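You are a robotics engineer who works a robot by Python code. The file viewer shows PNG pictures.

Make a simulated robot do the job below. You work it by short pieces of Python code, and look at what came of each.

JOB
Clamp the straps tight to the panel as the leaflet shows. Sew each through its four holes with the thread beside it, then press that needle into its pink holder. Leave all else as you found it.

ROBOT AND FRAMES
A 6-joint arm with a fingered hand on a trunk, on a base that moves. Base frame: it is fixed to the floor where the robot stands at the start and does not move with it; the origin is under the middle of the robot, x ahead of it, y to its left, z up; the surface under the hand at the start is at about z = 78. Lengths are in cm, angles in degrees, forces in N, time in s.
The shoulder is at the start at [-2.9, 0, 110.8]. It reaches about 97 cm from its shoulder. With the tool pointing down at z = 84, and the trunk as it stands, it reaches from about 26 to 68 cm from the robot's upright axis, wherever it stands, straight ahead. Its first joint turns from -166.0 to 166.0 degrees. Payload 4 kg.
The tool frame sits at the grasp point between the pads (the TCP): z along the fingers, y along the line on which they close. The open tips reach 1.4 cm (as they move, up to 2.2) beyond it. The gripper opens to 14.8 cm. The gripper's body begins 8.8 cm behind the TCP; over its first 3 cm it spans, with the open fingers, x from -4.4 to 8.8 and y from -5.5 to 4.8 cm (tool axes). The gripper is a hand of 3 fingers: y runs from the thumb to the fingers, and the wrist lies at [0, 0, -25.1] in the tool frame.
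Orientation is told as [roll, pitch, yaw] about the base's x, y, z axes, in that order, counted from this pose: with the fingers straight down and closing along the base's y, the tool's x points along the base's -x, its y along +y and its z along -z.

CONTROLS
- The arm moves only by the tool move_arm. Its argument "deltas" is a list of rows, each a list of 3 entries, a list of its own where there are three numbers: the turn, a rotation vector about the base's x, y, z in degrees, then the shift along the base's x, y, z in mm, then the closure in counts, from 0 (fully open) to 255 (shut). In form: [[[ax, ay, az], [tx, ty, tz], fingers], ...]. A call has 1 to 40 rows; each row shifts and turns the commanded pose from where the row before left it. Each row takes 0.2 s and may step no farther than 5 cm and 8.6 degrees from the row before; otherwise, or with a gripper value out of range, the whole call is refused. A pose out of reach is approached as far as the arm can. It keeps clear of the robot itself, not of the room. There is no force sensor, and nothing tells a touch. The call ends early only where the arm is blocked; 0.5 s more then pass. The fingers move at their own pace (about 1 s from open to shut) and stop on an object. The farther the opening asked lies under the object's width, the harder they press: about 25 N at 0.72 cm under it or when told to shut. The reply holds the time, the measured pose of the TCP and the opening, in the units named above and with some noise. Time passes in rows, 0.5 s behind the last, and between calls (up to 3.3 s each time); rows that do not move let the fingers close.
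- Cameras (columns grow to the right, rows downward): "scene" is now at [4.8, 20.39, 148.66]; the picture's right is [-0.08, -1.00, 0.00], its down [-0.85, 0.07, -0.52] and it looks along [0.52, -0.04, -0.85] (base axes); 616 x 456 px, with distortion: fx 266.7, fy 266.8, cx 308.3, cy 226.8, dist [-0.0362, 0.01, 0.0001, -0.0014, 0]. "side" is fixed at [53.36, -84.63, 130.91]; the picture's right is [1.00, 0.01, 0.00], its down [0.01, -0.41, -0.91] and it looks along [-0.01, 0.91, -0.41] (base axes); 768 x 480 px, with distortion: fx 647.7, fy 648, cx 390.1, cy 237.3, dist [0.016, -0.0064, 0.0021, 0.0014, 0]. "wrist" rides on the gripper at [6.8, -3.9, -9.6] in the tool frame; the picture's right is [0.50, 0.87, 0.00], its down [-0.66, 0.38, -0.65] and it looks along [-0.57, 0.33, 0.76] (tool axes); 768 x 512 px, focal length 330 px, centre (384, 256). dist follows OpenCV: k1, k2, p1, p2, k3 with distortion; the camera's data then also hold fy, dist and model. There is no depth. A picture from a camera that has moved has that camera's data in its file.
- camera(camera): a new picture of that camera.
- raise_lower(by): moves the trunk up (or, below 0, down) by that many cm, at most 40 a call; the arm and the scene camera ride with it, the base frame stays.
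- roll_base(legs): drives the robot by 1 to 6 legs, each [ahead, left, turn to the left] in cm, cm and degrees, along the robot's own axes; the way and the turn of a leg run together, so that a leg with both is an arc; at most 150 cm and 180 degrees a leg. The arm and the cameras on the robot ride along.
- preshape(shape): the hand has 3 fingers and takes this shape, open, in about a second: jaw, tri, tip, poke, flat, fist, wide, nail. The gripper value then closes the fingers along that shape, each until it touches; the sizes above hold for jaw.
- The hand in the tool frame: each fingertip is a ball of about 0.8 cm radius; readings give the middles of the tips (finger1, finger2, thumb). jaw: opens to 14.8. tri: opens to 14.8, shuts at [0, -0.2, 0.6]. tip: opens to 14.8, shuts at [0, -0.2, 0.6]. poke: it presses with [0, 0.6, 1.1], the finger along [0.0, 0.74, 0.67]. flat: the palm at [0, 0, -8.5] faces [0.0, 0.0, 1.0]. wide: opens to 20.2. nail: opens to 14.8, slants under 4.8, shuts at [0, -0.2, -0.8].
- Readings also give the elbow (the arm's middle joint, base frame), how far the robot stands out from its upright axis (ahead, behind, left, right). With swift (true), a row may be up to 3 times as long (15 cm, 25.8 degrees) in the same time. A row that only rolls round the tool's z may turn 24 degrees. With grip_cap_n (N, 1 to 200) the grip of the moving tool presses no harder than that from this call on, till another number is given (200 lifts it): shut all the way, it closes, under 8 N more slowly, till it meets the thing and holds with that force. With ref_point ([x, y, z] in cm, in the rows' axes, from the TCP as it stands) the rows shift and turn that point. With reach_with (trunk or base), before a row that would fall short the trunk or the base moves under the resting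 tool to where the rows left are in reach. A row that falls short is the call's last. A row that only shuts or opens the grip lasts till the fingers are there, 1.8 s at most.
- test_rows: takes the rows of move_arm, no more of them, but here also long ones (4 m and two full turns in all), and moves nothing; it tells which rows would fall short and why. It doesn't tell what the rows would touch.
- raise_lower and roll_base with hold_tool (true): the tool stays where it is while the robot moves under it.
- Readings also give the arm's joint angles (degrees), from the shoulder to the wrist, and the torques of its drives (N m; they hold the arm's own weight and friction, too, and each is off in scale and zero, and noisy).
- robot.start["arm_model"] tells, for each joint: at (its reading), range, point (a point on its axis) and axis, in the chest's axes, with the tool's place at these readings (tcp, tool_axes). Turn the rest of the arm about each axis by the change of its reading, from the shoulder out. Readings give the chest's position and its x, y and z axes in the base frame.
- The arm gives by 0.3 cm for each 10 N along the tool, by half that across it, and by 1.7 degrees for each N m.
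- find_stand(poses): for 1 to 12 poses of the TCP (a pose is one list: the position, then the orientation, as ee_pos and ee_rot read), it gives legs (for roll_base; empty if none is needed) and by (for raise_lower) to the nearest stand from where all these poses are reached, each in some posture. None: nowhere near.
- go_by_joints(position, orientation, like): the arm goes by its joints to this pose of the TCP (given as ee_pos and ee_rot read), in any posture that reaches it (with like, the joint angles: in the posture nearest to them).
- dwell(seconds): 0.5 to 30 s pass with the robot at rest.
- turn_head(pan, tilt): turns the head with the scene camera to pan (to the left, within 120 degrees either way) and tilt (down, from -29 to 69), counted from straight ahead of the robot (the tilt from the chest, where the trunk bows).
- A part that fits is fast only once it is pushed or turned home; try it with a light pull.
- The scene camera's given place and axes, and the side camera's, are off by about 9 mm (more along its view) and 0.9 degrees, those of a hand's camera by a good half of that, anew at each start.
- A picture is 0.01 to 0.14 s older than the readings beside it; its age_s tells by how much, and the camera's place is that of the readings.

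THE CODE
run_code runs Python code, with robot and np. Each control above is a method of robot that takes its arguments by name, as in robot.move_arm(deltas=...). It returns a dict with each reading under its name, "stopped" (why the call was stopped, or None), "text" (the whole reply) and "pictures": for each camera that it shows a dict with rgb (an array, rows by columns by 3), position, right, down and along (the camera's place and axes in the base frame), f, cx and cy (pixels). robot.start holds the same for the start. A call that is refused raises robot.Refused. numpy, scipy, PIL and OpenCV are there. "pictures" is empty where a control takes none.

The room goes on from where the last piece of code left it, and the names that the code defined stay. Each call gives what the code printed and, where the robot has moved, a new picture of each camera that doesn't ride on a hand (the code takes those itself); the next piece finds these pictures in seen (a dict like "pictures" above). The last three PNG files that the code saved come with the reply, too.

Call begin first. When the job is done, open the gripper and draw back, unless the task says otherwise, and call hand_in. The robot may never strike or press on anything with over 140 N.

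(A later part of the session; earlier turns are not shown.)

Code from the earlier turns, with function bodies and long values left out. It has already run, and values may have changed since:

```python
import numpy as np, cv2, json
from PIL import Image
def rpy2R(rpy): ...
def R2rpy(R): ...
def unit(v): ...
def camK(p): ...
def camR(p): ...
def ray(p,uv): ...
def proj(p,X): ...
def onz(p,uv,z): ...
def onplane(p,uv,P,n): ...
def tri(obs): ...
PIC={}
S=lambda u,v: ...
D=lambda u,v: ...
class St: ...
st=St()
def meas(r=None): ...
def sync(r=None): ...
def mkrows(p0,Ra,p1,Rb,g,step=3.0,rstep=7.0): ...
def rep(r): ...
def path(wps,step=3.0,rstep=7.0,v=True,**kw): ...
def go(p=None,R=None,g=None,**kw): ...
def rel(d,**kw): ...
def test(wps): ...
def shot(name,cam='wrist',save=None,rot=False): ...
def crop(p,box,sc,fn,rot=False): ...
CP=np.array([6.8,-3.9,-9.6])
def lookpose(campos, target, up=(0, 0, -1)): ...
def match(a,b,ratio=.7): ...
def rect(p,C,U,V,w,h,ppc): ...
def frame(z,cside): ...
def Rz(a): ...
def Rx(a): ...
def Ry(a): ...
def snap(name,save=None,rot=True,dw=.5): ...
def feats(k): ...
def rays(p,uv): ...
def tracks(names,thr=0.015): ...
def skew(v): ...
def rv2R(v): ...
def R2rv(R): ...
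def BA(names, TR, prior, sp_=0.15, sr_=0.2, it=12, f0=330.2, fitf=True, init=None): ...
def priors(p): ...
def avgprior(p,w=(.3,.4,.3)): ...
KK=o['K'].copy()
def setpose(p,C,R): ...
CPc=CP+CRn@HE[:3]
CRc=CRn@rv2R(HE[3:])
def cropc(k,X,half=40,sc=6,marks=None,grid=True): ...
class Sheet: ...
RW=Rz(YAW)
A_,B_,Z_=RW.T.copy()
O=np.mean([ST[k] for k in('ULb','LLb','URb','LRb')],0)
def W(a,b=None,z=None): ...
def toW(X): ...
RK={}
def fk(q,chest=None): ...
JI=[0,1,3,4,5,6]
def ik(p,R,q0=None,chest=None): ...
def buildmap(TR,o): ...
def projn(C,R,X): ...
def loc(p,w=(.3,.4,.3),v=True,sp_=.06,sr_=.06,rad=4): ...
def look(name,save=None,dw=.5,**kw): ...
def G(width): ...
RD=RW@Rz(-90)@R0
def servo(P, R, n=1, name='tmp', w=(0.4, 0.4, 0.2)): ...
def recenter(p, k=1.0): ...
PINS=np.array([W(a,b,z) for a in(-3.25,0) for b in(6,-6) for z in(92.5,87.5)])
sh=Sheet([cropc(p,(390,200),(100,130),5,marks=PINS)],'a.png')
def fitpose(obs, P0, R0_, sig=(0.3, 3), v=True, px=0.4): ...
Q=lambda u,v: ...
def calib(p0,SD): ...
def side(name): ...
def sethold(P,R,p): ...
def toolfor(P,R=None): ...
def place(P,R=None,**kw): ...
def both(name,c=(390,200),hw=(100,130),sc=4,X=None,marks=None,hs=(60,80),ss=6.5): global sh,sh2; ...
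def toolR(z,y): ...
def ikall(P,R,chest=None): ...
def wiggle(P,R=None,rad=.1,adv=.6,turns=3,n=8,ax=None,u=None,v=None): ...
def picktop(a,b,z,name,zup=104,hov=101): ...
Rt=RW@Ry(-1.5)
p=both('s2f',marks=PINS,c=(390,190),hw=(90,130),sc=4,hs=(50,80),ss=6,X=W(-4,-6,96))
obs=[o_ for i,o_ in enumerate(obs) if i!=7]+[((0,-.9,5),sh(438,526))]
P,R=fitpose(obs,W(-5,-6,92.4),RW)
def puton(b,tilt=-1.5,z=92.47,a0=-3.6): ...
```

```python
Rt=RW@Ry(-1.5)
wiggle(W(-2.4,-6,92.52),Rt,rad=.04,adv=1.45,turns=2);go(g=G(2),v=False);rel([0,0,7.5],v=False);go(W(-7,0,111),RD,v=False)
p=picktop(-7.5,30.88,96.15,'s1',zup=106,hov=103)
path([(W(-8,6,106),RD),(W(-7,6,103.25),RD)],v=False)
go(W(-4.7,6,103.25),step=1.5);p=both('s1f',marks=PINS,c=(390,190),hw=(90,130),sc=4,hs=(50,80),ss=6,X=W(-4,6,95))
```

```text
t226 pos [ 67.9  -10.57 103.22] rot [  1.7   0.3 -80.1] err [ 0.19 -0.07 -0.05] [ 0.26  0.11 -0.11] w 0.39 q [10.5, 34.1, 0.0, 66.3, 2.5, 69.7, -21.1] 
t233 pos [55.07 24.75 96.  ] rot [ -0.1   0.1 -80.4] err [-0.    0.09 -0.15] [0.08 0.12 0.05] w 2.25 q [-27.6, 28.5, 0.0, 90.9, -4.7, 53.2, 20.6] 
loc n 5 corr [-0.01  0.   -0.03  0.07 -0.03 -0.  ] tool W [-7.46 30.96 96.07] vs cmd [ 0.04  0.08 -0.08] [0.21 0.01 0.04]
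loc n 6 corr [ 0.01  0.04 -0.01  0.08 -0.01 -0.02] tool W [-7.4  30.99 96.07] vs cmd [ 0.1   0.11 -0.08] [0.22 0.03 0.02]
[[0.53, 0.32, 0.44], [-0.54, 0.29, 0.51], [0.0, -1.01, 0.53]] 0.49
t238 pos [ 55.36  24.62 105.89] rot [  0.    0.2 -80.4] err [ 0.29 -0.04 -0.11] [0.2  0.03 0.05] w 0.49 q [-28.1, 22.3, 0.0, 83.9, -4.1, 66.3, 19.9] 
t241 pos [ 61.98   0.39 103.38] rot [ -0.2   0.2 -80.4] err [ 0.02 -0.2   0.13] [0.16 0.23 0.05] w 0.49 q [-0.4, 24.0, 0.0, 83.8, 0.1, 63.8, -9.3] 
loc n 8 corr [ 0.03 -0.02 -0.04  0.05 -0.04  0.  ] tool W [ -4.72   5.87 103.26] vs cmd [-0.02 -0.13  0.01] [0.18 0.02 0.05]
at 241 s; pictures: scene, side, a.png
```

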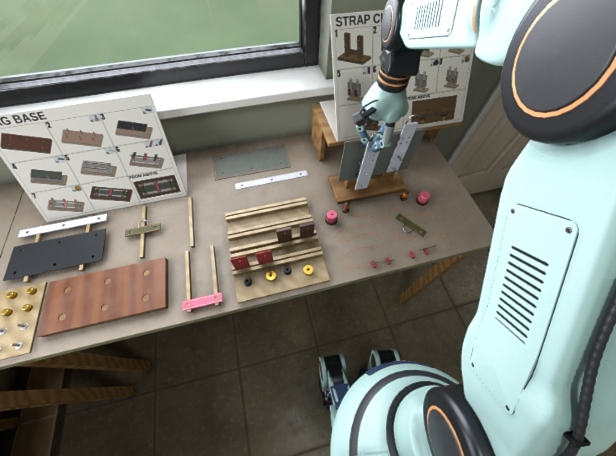

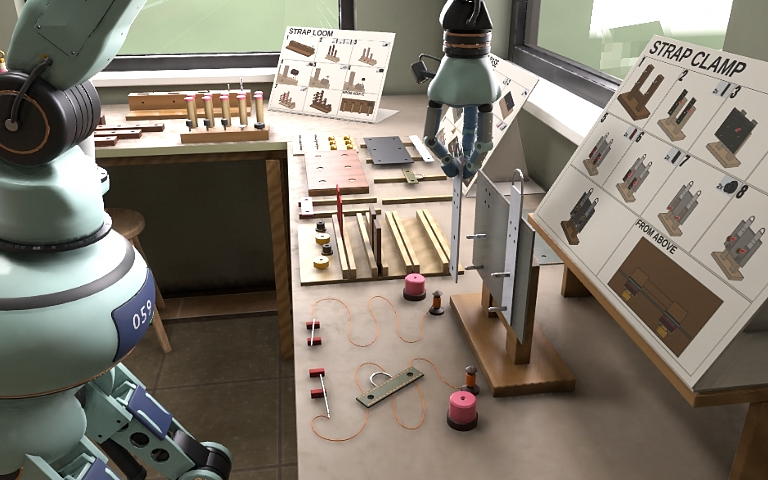

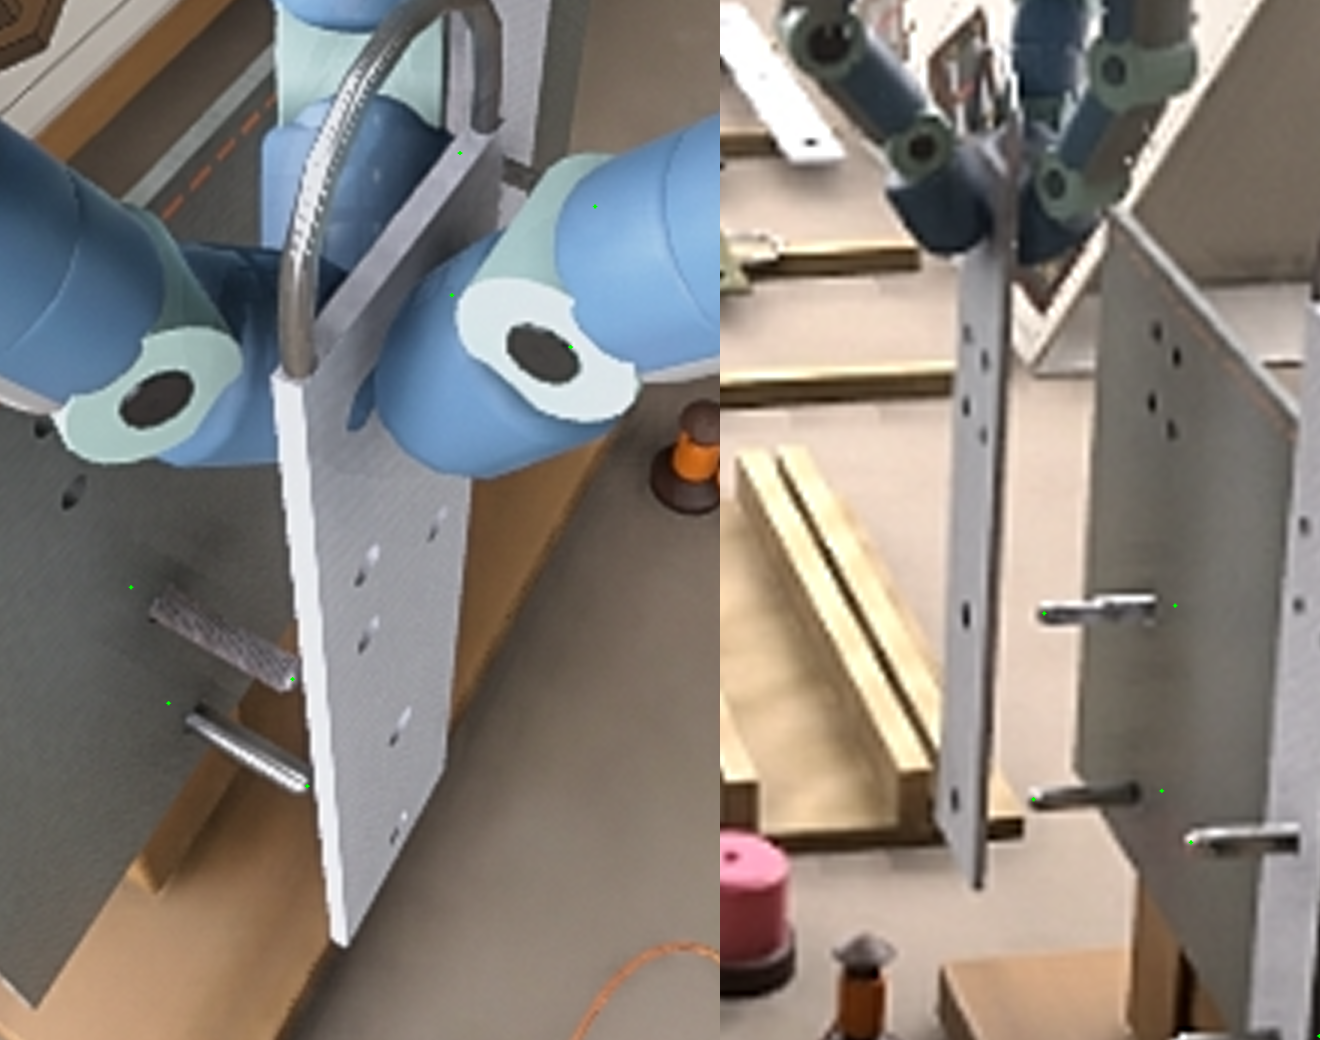

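```python
obs=[((0,1.9,11.5),sh(304,388)),((0,1.9,-6.7),sh(346,947)),((0,-1.9,-6.7),sh(446,768)),((0,0,0),sh(401,726)),((0,0,-5),sh(399,829)),((0,.9,6.8),sh(368,565)),((0,-.9,5),sh(438,524)),((0,.9,5),sh(369,634)),
((0,0,0),sh(966,615)),((0,0,-5),sh(955,801)),((0,.9,6.8),sh(968,333)),((0,-.9,6.8),sh(984,360)),((0,.9,5),sh(965,405)),((0,-.9,5),sh(982,434))]
P,R=fitpose(obs,W(-5,6,92.4),RW);sethold(P,R,PIC['s1f'])
puton(6);both('s1g',marks=PINS,sc=3,ss=5,X=W(-3,6,95))
```

```text
pose W [-5.2   5.84 92.67] rot W [ 0.19 -0.25 -1.09] sd [0.01 0.01 0.02 0.1  0.11 0.62] res [0.3, -0.4, 0.0, -0.3, 0.2, -1.0, -0.2, 0.1, 0.1, 0.2, -0.3, 0.0, -0.8, 0.2, -0.3, 0.1, 0.1, -0.2, 0.5, -0.1, 0.3, 0.0, 0.6, 0.0, 0.3, 0.0, 0.3, -0.2]
t248 pos [ 64.19   1.22 102.95] rot [  1.2  -0.2 -79.6] err [ 0.13  0.07 -0.11] [ 0.    0.05 -0.24] w 0.49 q [-1.1, 26.7, 0.0, 79.7, -0.1, 63.9, -9.3] 
t251 pos [ 64.44   1.13 103.08] rot [  1.2  -0.2 -79.6] err [-0.02 -0.09  0.02] [ 0.    0.05 -0.24] w 0.49 q [-1.2, 27.2, 0.0, 78.8, -0.2, 64.3, -9.2] 
loc n 15 corr [ 0.03  0.06 -0.01  0.06 -0.04  0.02] tool W [ -2.1    6.22 103.07] vs cmd [0.04 0.02 0.01] [ 0.07 -0.03 -0.14]
at 252 s; pictures: scene, side, a.png
```

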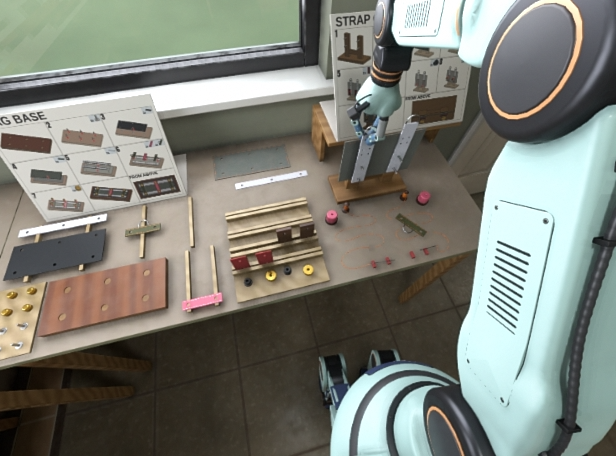

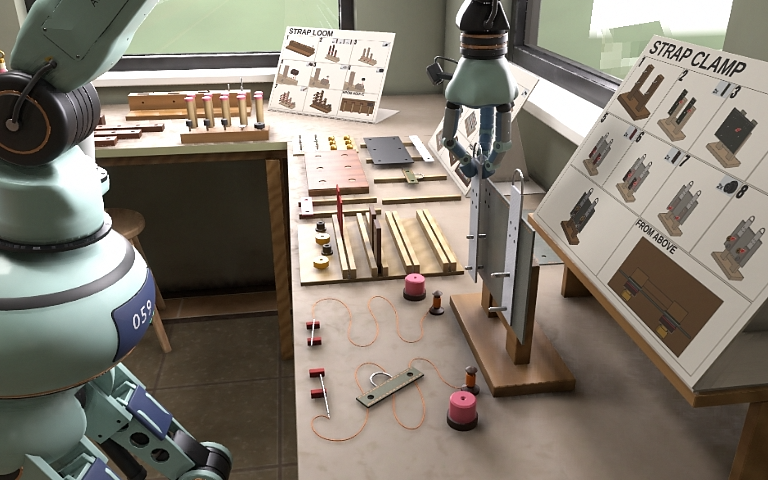

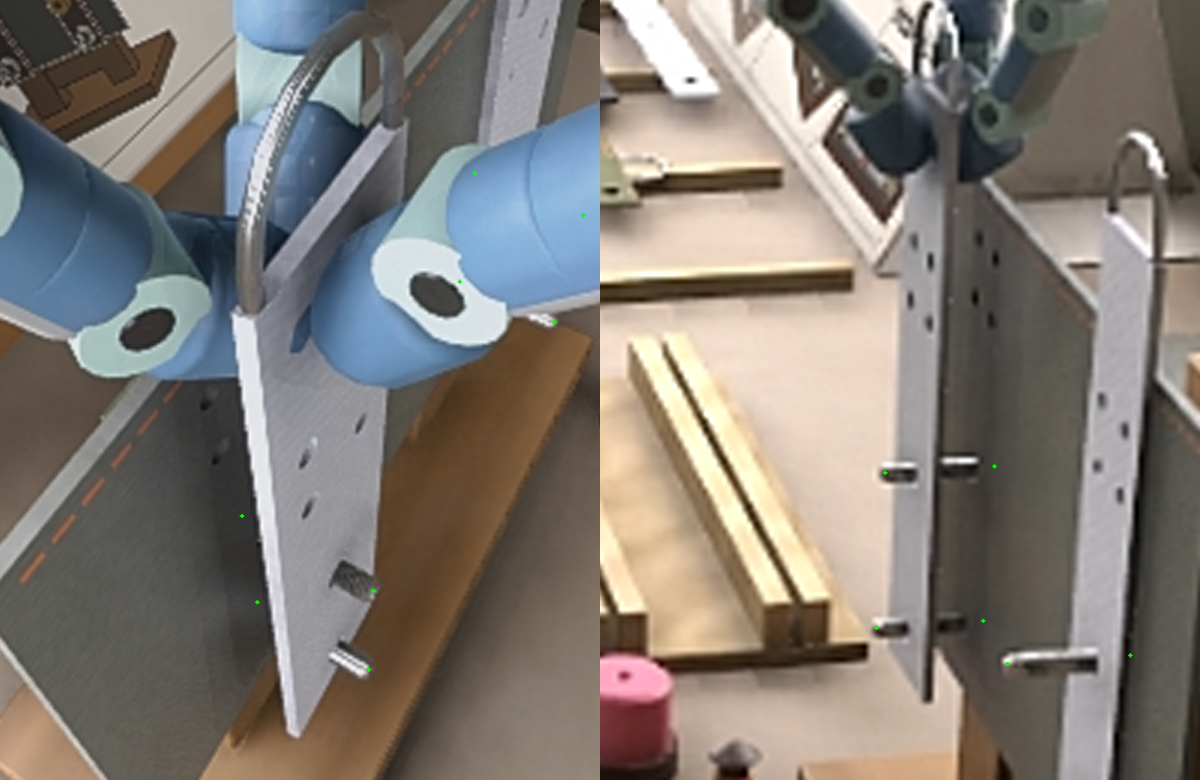

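```python
wiggle(W(-2.4,6,92.52),Rt,rad=.04,adv=1.5,turns=2);go(g=G(2),v=False);rel([0,0,7.5],v=False);go(W(-15,6,111),RD,v=False)
def traytool(u,v):  # raw pixel -> ray in the tool frame
    d=CRc@np.array([(u-KK[1])/KK[0],(v-KK[2])/KK[0],1]);return CPc,unit(d)
def ontool(u,v,n,c):
    o_,d=traytool(u,v);return o_+d*(c-np.dot(o_,n))/np.dot(d,n)
for lab,pts in dict(open=[(642,272.5),(622.5,362)],g190=[(572,268),(467,298)],g255=[(499,250),(410,276)],w22=[(545,265),(447,292)]).items():
    print(lab,[ontool(767-u,511-v,np.array([1.,0,0]),.8).round(2) for u,v in pts])
F1=unit([.866,.5,0]);F2=unit([-.866,.5,0]);TH=np.array([0,-1.,0])
def toolUp(z,fdir,up):  # finger direction fdir (tool) points along up
    z=unit(z);u=unit(up-z*np.dot(z,up));return np.array([u,np.cross(z,u),z]).T@np.array([fdir,np.cross([0,0,1],fdir),[0,0,1]])
RH1=toolUp(A_,F1,Z_);RHt=toolUp(A_,TH,Z_);print(toW(O+RH1@CP))
keys=dict(red1=W(-19.5,43.5,85),red2=W(-19.5,37,85),br1=W(-14.5,31,85),br2=W(-14.5,24.6,85),br2b=W(-22,24.6,85),hL=W(-3,6,92),hLb=W(-12,6,92),hR=W(-3,-6,87.5))
c0=np.array(st.last['chest position']);ca=np.array(st.last['chest axes'])
for dx,dz in((0,0),(0,-10),(-6,-10),(0,-20)):
    print(dx,dz)
    for k,P_ in keys.items(): print('  ',k,[q[JI].round().tolist() for q in ikall(P_,RH1,(c0+[dx,0,dz],ca))])
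```

```text
t255 pos [ 66.04   1.4  103.03] rot [  1.2  -0.2 -79.6] err [ 0.1  -0.07 -0.08] [ 0.    0.05 -0.24] w 0.49 q [-1.4, 29.6, 0.0, 74.5, -0.2, 66.2, -9.0] 
open [array([ 0.8 , -6.72, -4.59]), array([ 0.8 , -7.88, -1.53])]
g190 [array([ 0.8 , -5.6 , -4.04]), array([ 0.8 , -3.65, -1.35])]
g255 [array([ 0.8 , -4.  , -3.76]), array([ 0.8 , -1.7 , -1.19])]
w22 [array([ 0.8 , -5.08, -3.83]), array([ 0.8 , -3.01, -1.21])]
[-9.6   6.78  3.94]
0 0
   red1 [[-66.0, 68.0, 122.0, 58.0, -104.0, 67.0], [-66.0, 68.0, 122.0, -122.0, 104.0, -113.0]]
   red2 [[-58.0, 69.0, 130.0, 53.0, -110.0, 73.0], [-58.0, 69.0, 130.0, -128.0, 110.0, -107.0]]
   br1 [[-43.0, 67.0, 131.0, 36.0, -114.0, 70.0], [-43.0, 67.0, 131.0, -144.0, 114.0, -110.0]]
   br2 [[-31.0, 68.0, 136.0, 25.0, -121.0, 68.0], [-31.0, 68.0, 136.0, -155.0, 121.0, -112.0]]
   br2b [[-39.0, 76.0, 143.0, 40.0, -130.0, 82.0], [-39.0, 76.0, 143.0, -141.0, 130.0, -98.0]]
   hL [[5.0, 51.0, 129.0, -15.0, -98.0, 59.0], [5.0, 51.0, 129.0, 165.0, 98.0, -121.0]]
   hLb [[10.0, 53.0, 142.0, -21.0, -113.0, 53.0], [10.0, 53.0, 142.0, 159.0, 113.0, -127.0]]
   hR [[22.0, 59.0, 116.0, -31.0, -94.0, 61.0], [22.0, 59.0, 116.0, 149.0, 94.0, -119.0]]
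0 -10
   red1 [[-68.0, 51.0, 132.0, 59.0, -100.0, 61.0], [-68.0, 51.0, 132.0, -121.0, 100.0, -119.0]]
   red2 [[-61.0, 51.0, 141.0, 53.0, -106.0, 68.0], [-61.0, 51.0, 141.0, -127.0, 106.0, -112.0]]
   br1 [[-45.0, 49.0, 143.0, 37.0, -108.0, 66.0], [-45.0, 49.0, 143.0, -143.0, 108.0, -114.0]]
   br2 [[-33.0, 50.0, 148.0, 25.0, -114.0, 66.0], [-33.0, 50.0, 148.0, -155.0, 114.0, -114.0]]
   br2b [[-42.0, 57.0, 156.0, 41.0, -126.0, 80.0], [-42.0, 57.0, 156.0, -139.0, 126.0, -100.0]]
   hL [[6.0, 33.0, 136.0, -15.0, -88.0, 61.0], [6.0, 33.0, 136.0, 165.0, 88.0, -119.0]]
   hLb [[11.0, 32.0, 150.0, 159.0, 101.0, -122.0], [11.0, 32.0, 150.0, -21.0, -101.0, 58.0]]
   hR [[23.0, 43.0, 125.0, 148.0, 88.0, -115.0], [23.0, 43.0, 125.0, -32.0, -88.0, 65.0]]
-6 -10
   red1 [[-59.0, 50.0, 128.0, 49.0, -97.0, 57.0], [-59.0, 50.0, 128.0, -131.0, 97.0, -123.0]]
   red2 [[-51.0, 49.0, 136.0, 42.0, -102.0, 62.0], [-51.0, 49.0, 136.0, -138.0, 102.0, -118.0]]
   br1 [[-37.0, 47.0, 136.0, 28.0, -101.0, 60.0], [-37.0, 47.0, 136.0, -152.0, 101.0, -120.0]]
   br2 [[-26.0, 47.0, 140.0, 17.0, -105.0, 61.0], [-26.0, 47.0, 140.0, -163.0, 105.0, -119.0]]
   br2b [[-32.0, 51.0, 150.0, 25.0, -118.0, 68.0], [-32.0, 51.0, 150.0, -155.0, 118.0, -112.0]]
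   hL [[5.0, 35.0, 125.0, -15.0, -80.0, 63.0], [5.0, 35.0, 125.0, 165.0, 80.0, -117.0]]
   hLb [[9.0, 32.0, 141.0, -18.0, -92.0, 61.0], [9.0, 32.0, 141.0, 162.0, 92.0, -119.0]]
   hR [[20.0, 45.0, 114.0, 151.0, 80.0, -111.0], [20.0, 45.0, 114.0, -29.0, -80.0, 69.0]]
0 -20
   red1 [[-70.0, 33.0, 138.0, 60.0, -94.0, 51.0], [-70.0, 33.0, 138.0, -120.0, 94.0, -129.0]]
   red2 [[-64.0, 30.0, 147.0, 54.0, -97.0, 57.0], [-64.0, 30.0, 147.0, -126.0, 97.0, -123.0]]
   br1 [[-47.0, 28.0, 149.0, 37.0, -96.0, 57.0], [-47.0, 28.0, 149.0, -143.0, 96.0, -123.0]]
   br2 [[-35.0, 27.0, 155.0, 25.0, -100.0, 59.0], [-35.0, 27.0, 155.0, -155.0, 100.0, -121.0]]
   br2b [[-45.0, 31.0, 165.0, 38.0, -111.0, 68.0], [-45.0, 31.0, 165.0, -142.0, 111.0, -112.0]]
   hL [[6.0, 15.0, 138.0, 164.0, 72.0, -114.0], [6.0, 15.0, 138.0, -16.0, -72.0, 66.0]]
   hLb [[12.0, 9.0, 153.0, 159.0, 81.0, -115.0], [12.0, 9.0, 153.0, -21.0, -81.0, 65.0]]
   hR [[23.0, 27.0, 129.0, 146.0, 78.0, -108.0], [23.0, 27.0, 129.0, -34.0, -78.0, 72.0]]
at 258 s; pictures: scene, side
```

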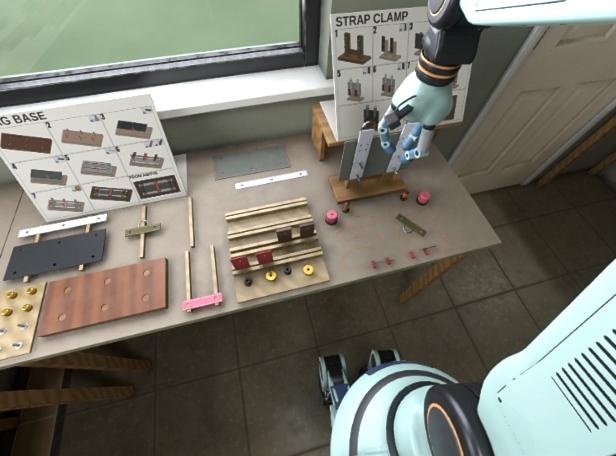

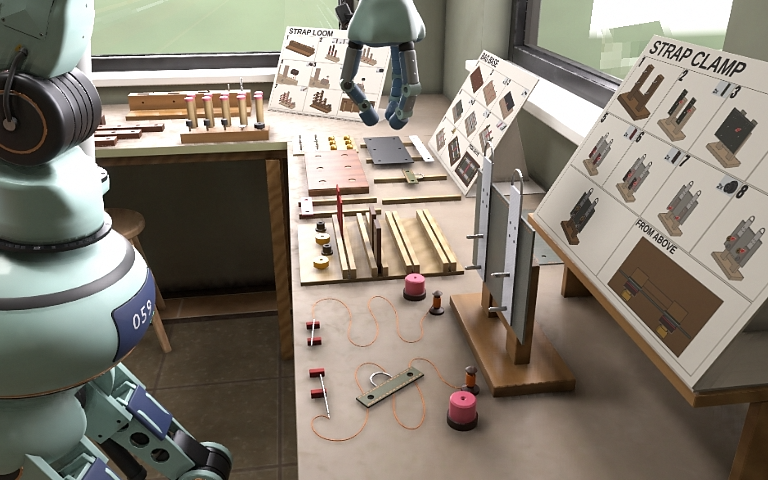

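```python
go(W(-22,15,108),RD,v=False)
r=robot.roll_base(legs=[[-11,0,0]],hold_tool=True);st.last=r;rep(r)
def gbj(P,R,like=None):
    kw={} if like is None else dict(like=[float(x) for x in like])
    r=robot.go_by_joints(position=[float(x) for x in P],orientation=[float(x) for x in R2rpy(R)],**kw);st.last=r;st.p,st.R=np.array(P,float),R;rep(r)
    if r['stopped']: print(r['text']);sync();raise RuntimeError('stopped')
for k,P_ in list(keys.items())+[('air',W(-22,30,102))]: print('  ',k,[q[JI].round().tolist() for q in ikall(P_,RH1)])
q1=ikall(W(-22,30,102),RH1)[0];q0=np.array(st.last['joint angles'])
for t in np.linspace(0,1,6):
    a,b=fk(q0+(q1-q0)*t);print(toW(a),toW(O+b[:,2]))
```

```text
t263 pos [ 43.65   6.23 107.79] rot [  0.1   0.3 -80.5] err [ 0.24 -0.37 -0.21] [ 0.31 -0.05 -0.05] w 2.17 q [-7.9, 11.3, 0.0, 96.3, -0.9, 63.9, -1.3] 
   red1 [[-51.0, 65.0, 114.0, 42.0, -98.0, 58.0], [-51.0, 65.0, 114.0, -138.0, 98.0, -122.0]]
   red2 [[-44.0, 65.0, 121.0, 35.0, -103.0, 62.0], [-44.0, 65.0, 121.0, -145.0, 103.0, -118.0]]
   br1 [[-32.0, 63.0, 120.0, 22.0, -101.0, 60.0], [-32.0, 63.0, 120.0, -158.0, 101.0, -120.0]]
   br2 [[-22.0, 63.0, 123.0, 12.0, -104.0, 60.0], [-22.0, 63.0, 123.0, -168.0, 104.0, -120.0]]
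   br2b [[-25.0, 66.0, 133.0, 17.0, -117.0, 64.0], [-25.0, 66.0, 133.0, -163.0, 117.0, -116.0]]
   hL [[4.0, 53.0, 110.0, -14.0, -81.0, 63.0], [4.0, 53.0, 110.0, 166.0, 81.0, -117.0]]
   hLb [[7.0, 51.0, 125.0, -17.0, -95.0, 60.0], [7.0, 51.0, 125.0, 163.0, 95.0, -120.0]]
   hR [[17.0, 62.0, 97.0, -27.0, -79.0, 68.0], [17.0, 62.0, 97.0, 153.0, 79.0, -112.0]]
   air [[-38.0, 34.0, 146.0, 28.0, -98.0, 58.0], [-38.0, 34.0, 146.0, -152.0, 98.0, -122.0]]
[-21.67  14.61 107.92] [ 0.    0.01 -1.  ]
[-15.43  22.   100.24] [ 0.31  0.1  -0.95]
[-12.47  27.58  95.86] [ 0.58  0.14 -0.8 ]
[-12.7   30.22  94.65] [ 0.8   0.11 -0.59]
[-15.95  30.46  96.68] [ 0.95  0.03 -0.32]
[-22.  30. 102.] [ 1.  0. -0.]
at 263 s; pictures: scene, side
```

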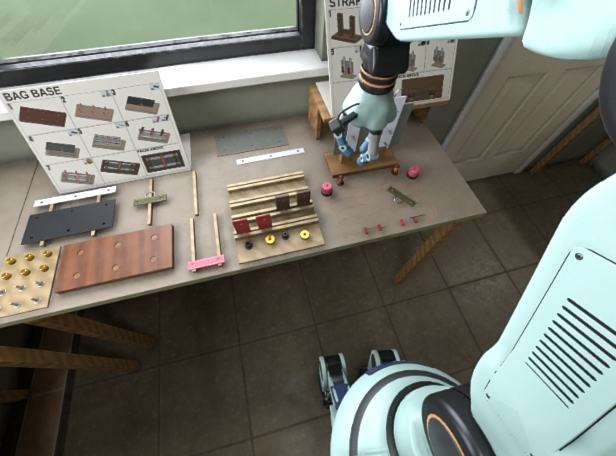

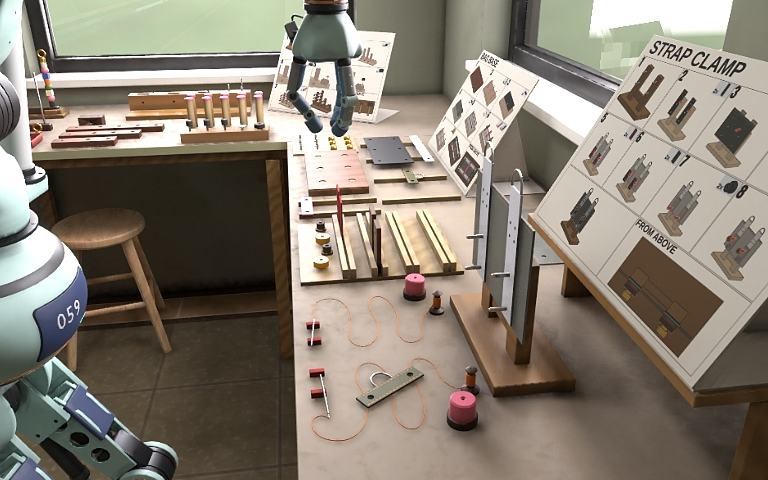

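```python
gbj(W(-20,35,102),RH1,ikall(W(-20,35,102),RH1)[0])
print(test([(W(-23,37.2,92),RH1),(W(-22.5,37.2,85.3),RH1),(W(-19.5,37.2,85.3),RH1)]))
go(W(-22.5,37.2,92),g=G(5.9));p=look('r2a','w.png');recenter(p)
go(W(-22.5,37.2,87));p=look('r2b','w.png');d=side('r2bs');Image.fromarray(cropc(d,W(-25,37,85),(90,60),6)[0]).save('b.png')
```

```text
t266 pos [ 42.03  26.71 102.11] rot [ 89.6  59.9 -80.8] err [-0.03  0.06  0.11] [-0.13  0.18 -0.  ] w 2.17 q [-44.1, 34.9, 0.0, 138.3, 34.0, -92.5, 54.6] 
every row is in reach
fingertips at the last pose, as now bent (base frame): [[42.8, 29.0, 87.1], [43.0, 27.5, 84.5], [42.4, 30.6, 84.3]]
t267 pos [39.15 28.49 92.11] rot [ 89.8  59.8 -80.6] err [-0.08  0.08  0.11] [-0.21  0.07  0.02] w 6.0 q [-48.2, 53.6, 0.0, 132.2, 39.2, -102.8, 62.1] 
loc n 0 corr [0. 0. 0. 0. 0. 0.] tool W [-22.57  37.29  92.09] vs cmd [-0.07  0.09  0.09] [-0.07  0.1  -0.03]
t269 pos [39.26 28.37 86.95] rot [ 90.   59.9 -80.6] err [ 0.03 -0.04 -0.05] [-0.01 -0.11 -0.12] w 6.0 q [-47.0, 62.2, 0.0, 126.6, 38.5, -105.3, 64.0] 
loc n 1 corr [ 0.02  0.02 -0.01 -0.    0.02  0.04] tool W [-22.41  37.25  86.94] vs cmd [ 0.09  0.05 -0.06] [-0.09  0.04 -0.02]
at 269 s; pictures: scene, side, w.png, b.png
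```

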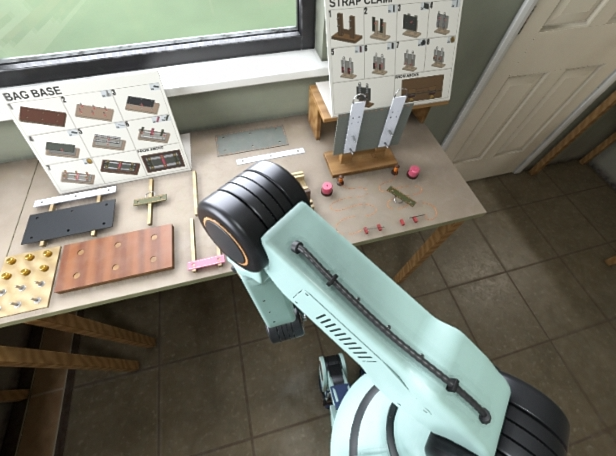

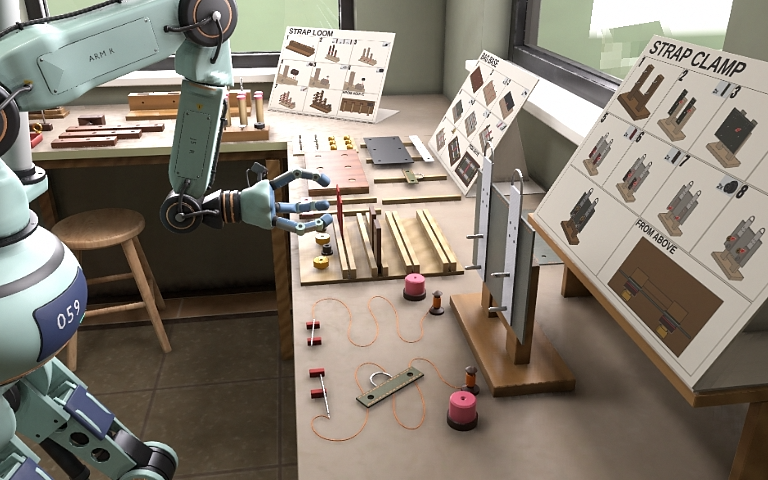

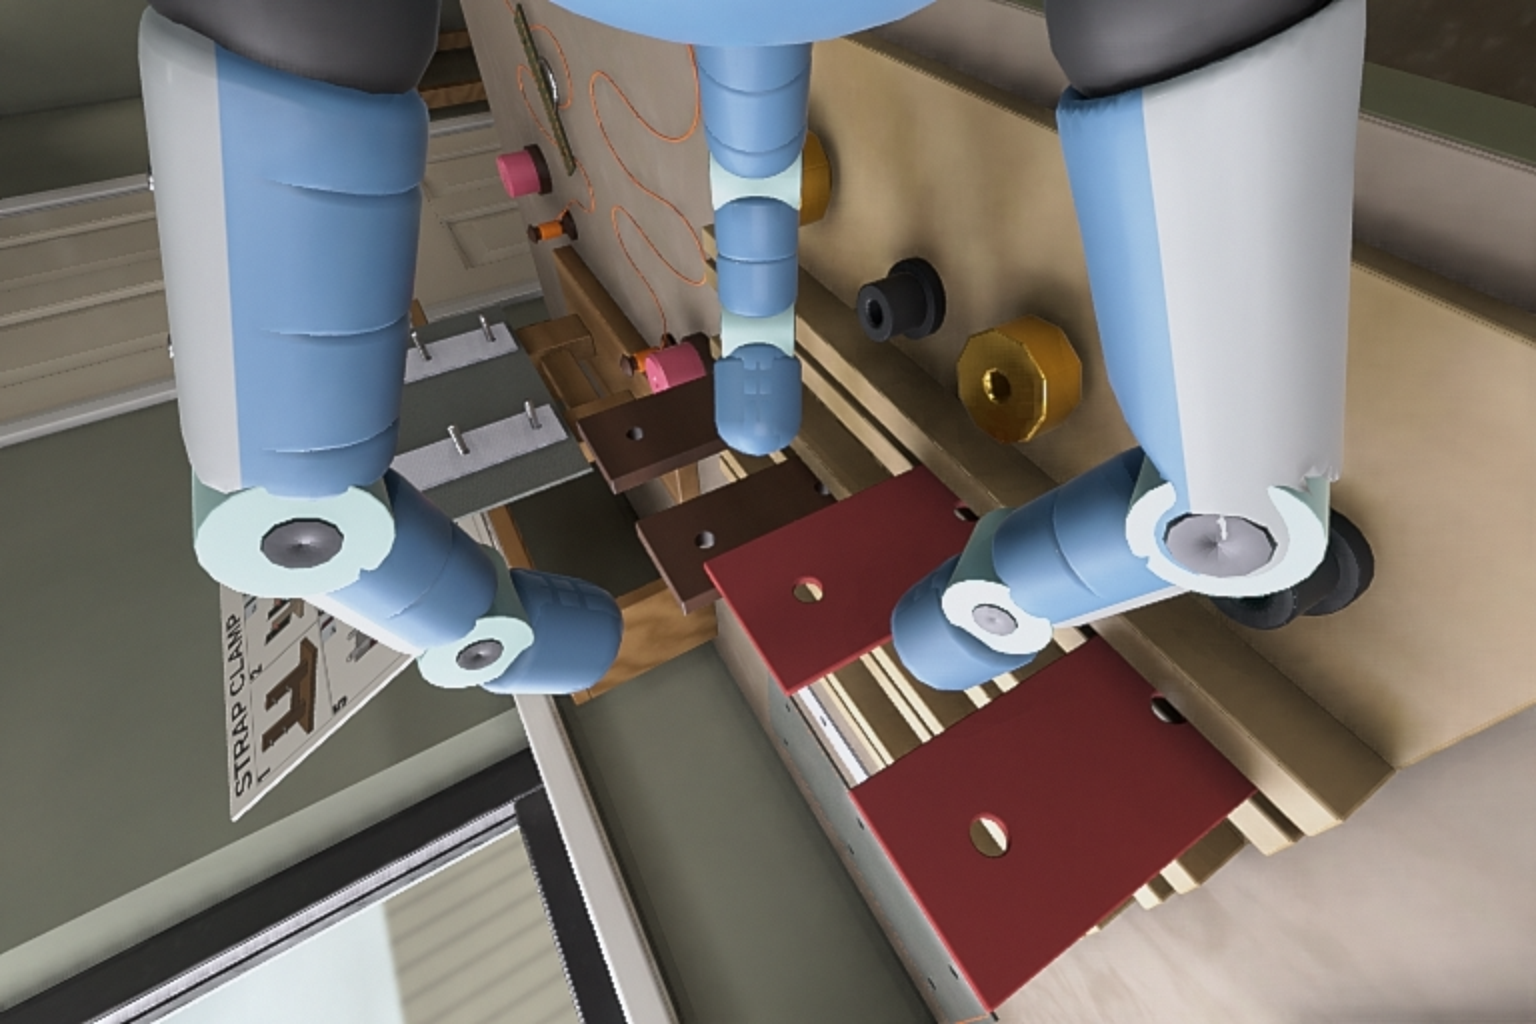

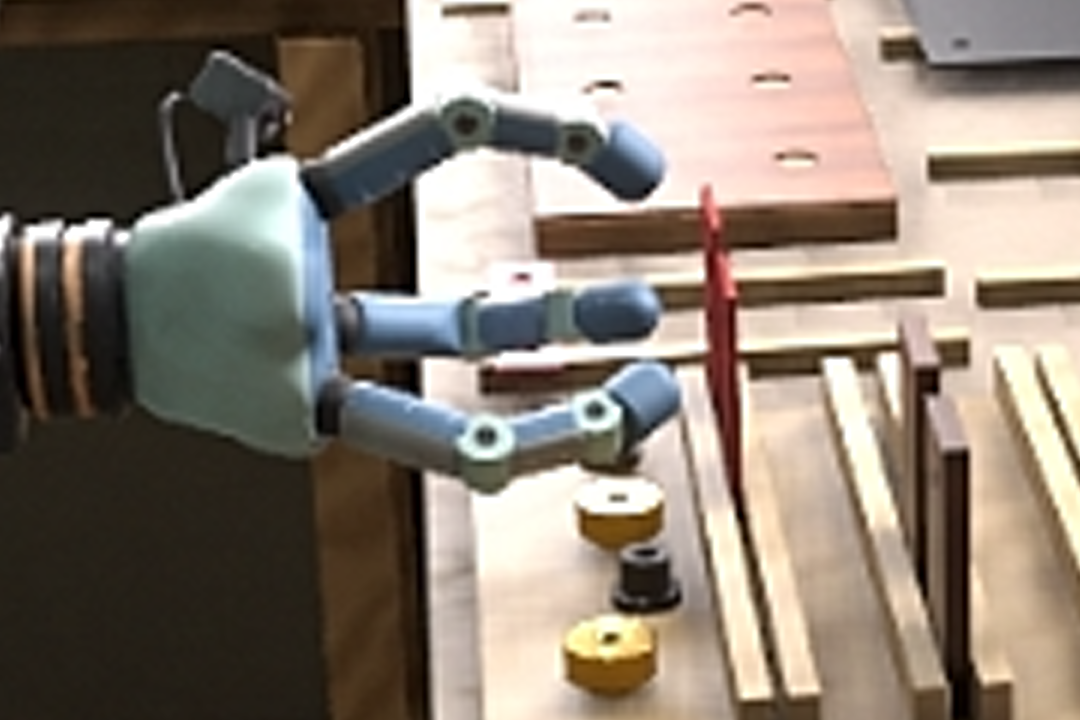

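```python
p=PIC['r2b']
for k,(u,v) in dict(r2_TL=(789,690),r2_TR=(705,566),r2_h=(808,589),r1_TR=(852,793),r1_h=(989,835),r1_TL=(990,1008),j1_h=(705,539),j2_h=(635,433),j1_TL=(686,611),j1_TR=(645,523)).items():
    print(k,toW(onplane(p,Q(u,v),W(-19.1 if k[0]=='r' else -14.15,0,0),A_)),RK.get(k))
go(W(-22,37.2,85.1),v=False);go(W(-19.5,37.2,85.1),step=1);p=look('r2c','w.png');d=side('r2cs');Image.fromarray(cropc(d,W(-20,37,85),(50,40),8)[0]).save('b.png')
crop(p,(200,60,560,360),3,'w.png',True)
```

```text
r2_TL [-19.1   39.14  87.27] [-19.12  39.15  87.37]
r2_TR [-19.1   35.31  87.36] [-19.08  35.23  87.37]
r2_h [-19.1   37.16  85.53] [-19.2   37.19  85.71]
r1_TR [-19.1   41.57  87.32] [-19.05  41.51  87.29]
r1_h [-19.1   43.46  85.55] [-19.09  43.5   85.58]
r1_TL [-19.1   45.41  87.32] None
j1_h [-14.15  30.86  85.53] [-14.17  30.97  85.53]
j2_h [-14.15  24.54  85.53] [-14.16  24.63  85.53]
j1_TL [-14.15  33.2   87.37] [-14.12  32.8   87.45]
j1_TR [-14.15  29.13  87.06] [-13.96  28.91  87.19]
t271 pos [42.31 28.71 85.03] rot [ 89.7  59.8 -80.8] err [ 0.12 -0.2  -0.07] [-0.14  0.03 -0.06] w 6.0 q [-43.6, 64.6, 0.0, 121.1, 34.5, -102.9, 61.7] 
loc n 4 corr [ 0.03  0.05 -0.01 -0.01  0.02  0.06] tool W [-19.37  37.15  85.04] vs cmd [ 0.13 -0.05 -0.06] [-0.07  0.06 -0.06]
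at 271 s; pictures: scene, side, b.png, w.png
```

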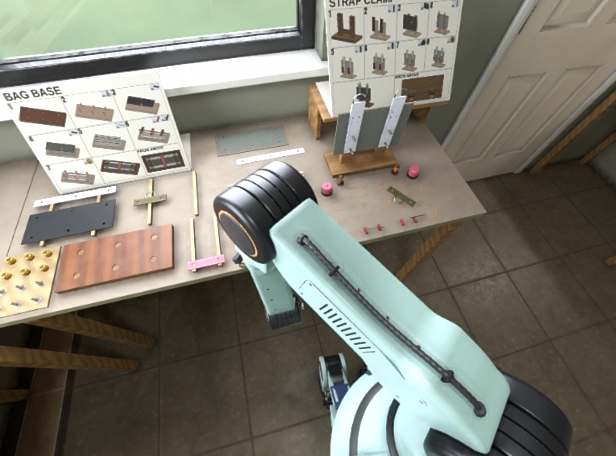

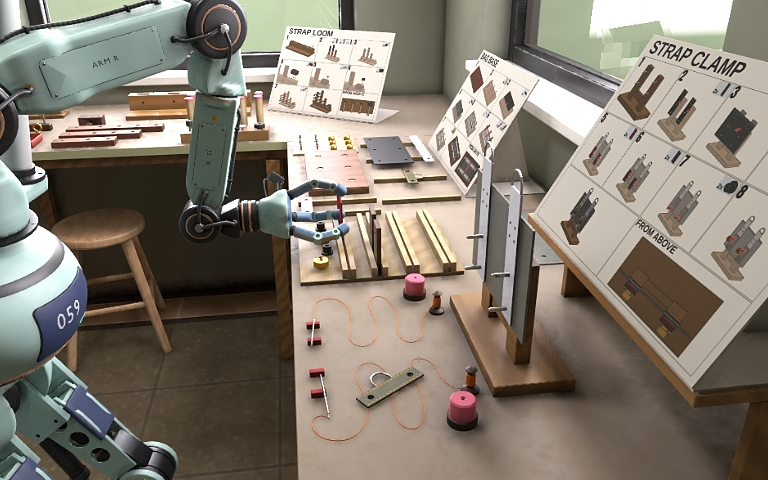

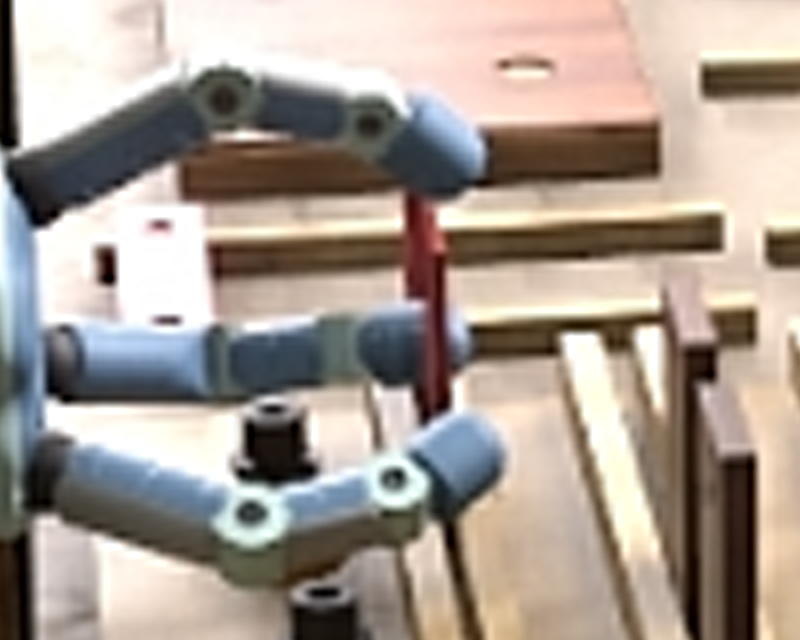

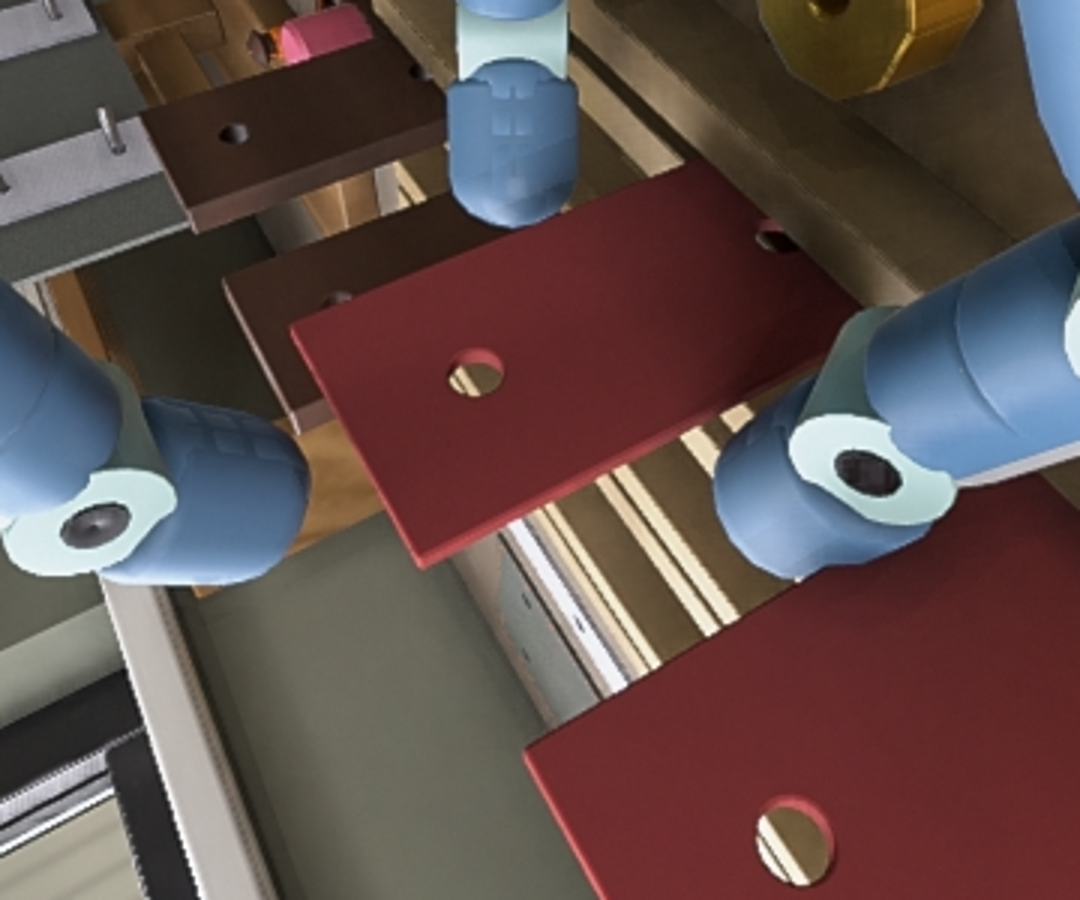

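```python
rel([-.08,0,-.1],v=False)
go(g=255,grip_cap_n=12);p=look('r2d');print(st.last['fingertips'],st.last['grip_width']);crop(p,(200,60,560,360),2,'a.png',True)
rel([0,0,3],step=.6);p=look('r2e');print(st.last['fingertips'],st.last['grip_width']);crop(p,(200,60,560,360),2.5,'w.png',True);d=side('r2es');Image.fromarray(cropc(d,W(-20,37,87),(50,40),6)[0]).save('b.png')
```

```text
t273 pos [42.15 28.78 84.95] rot [ 89.8  59.8 -80.7] err [ 0.04 -0.13 -0.05] [-0.13 -0.02 -0.05] w 4.56 q [-43.6, 64.7, 0.0, 121.1, 34.6, -103.0, 61.7] 
loc n 0 corr [0. 0. 0. 0. 0. 0.] tool W [-19.5   37.15  85.02] vs cmd [ 0.08 -0.07  0.02] [ 0.05 -0.14  0.02]
[[2.48, 1.53, 0.51], [-2.32, 1.62, 0.49], [-0.02, -2.98, 0.52]] 4.58
t275 pos [42.75 29.11 87.72] rot [ 90.1  59.8 -80.3] err [ 0.64  0.2  -0.28] [-0.1  -0.17  0.09] w 3.72 q [-43.8, 60.1, 0.0, 123.8, 34.4, -101.7, 60.6] 
loc n 3 corr [ 0.02  0.05  0.01 -0.02 -0.    0.06] tool W [-19.11  37.32  87.85] vs cmd [ 0.47  0.11 -0.15] [-0.04 -0.14  0.12]
[[0.89, 0.53, -0.05], [-2.04, 1.07, 0.55], [-0.05, -2.64, 0.43]] 3.71
at 275 s; pictures: scene, side, a.png, w.png, b.png
```

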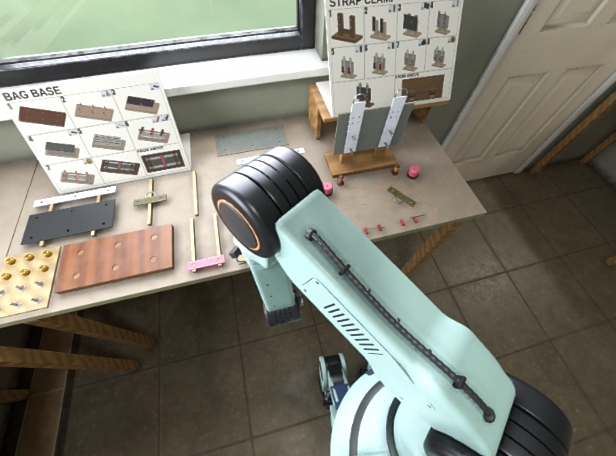

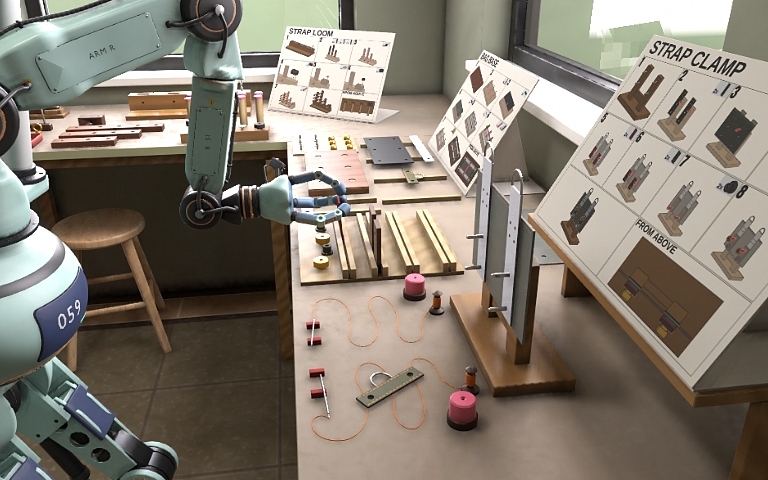

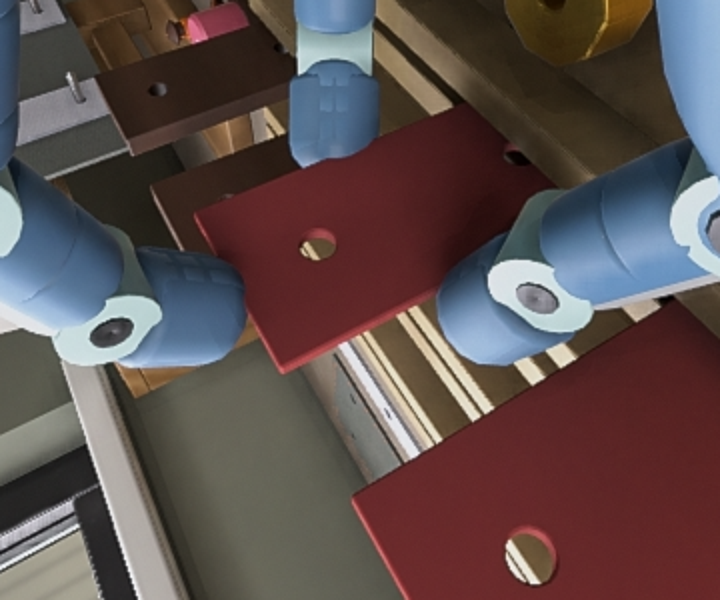

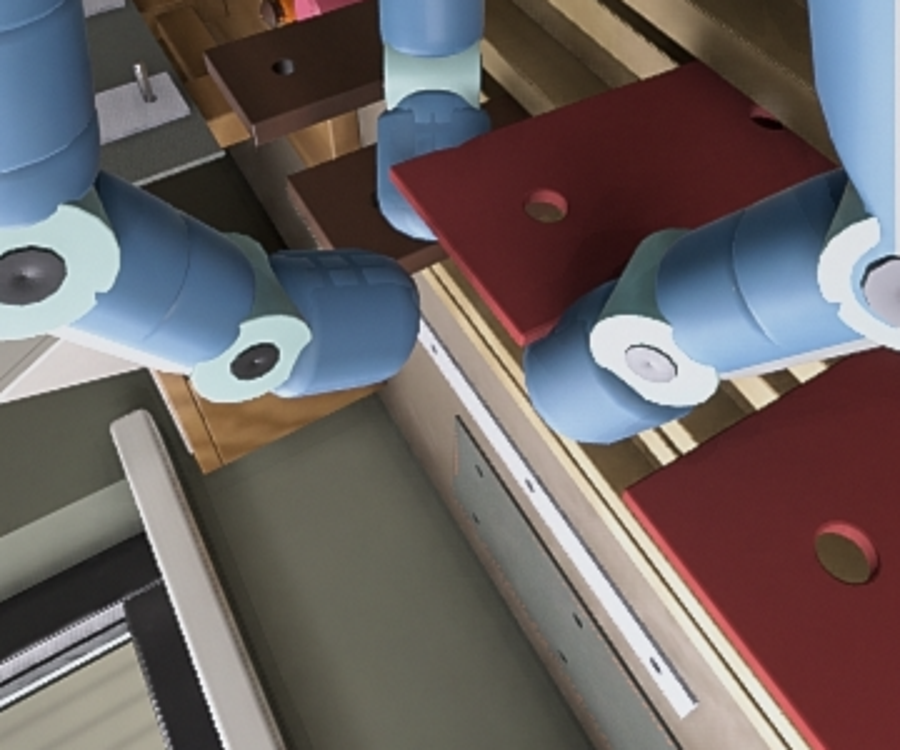

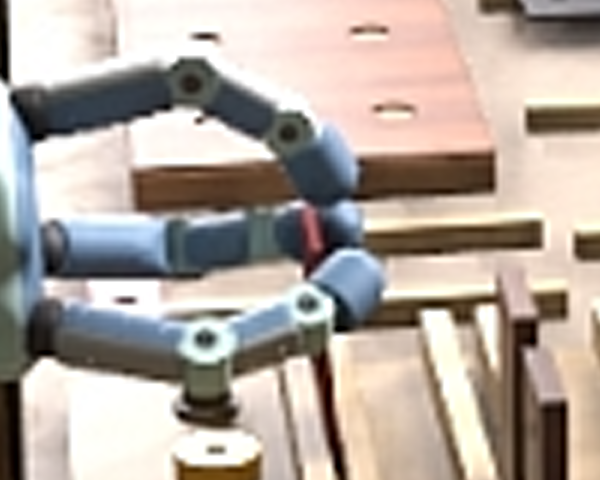

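```python
go(g=G(6.2));rel([-3,-.5,0],step=1);p=look('r2f');crop(p,(200,0,660,360),2,'w.png',True);d=side('r2fs');Image.fromarray(cropc(d,W(-20,37,85),(50,40),6)[0]).save('b.png')
```

```text
t277 pos [42.19 28.82 87.86] rot [ 89.9  59.9 -80.6] err [ 0.08 -0.09 -0.14] [-0.02 -0.06 -0.03] w 6.27 q [-44.2, 59.9, 0.0, 124.3, 34.9, -101.8, 60.9] 
t278 pos [39.23 28.41 88.06] rot [ 89.9  59.9 -80.6] err [0.12 0.   0.06] [-0.02 -0.06 -0.03] w 6.26 q [-47.1, 60.6, 0.0, 127.9, 38.5, -105.0, 63.8] 
loc n 0 corr [0. 0. 0. 0. 0. 0.] tool W [-22.51  37.22  88.03] vs cmd [0.11 0.01 0.03] [-0.04 -0.04 -0.03]
at 279 s; pictures: scene, side, w.png, b.png
```

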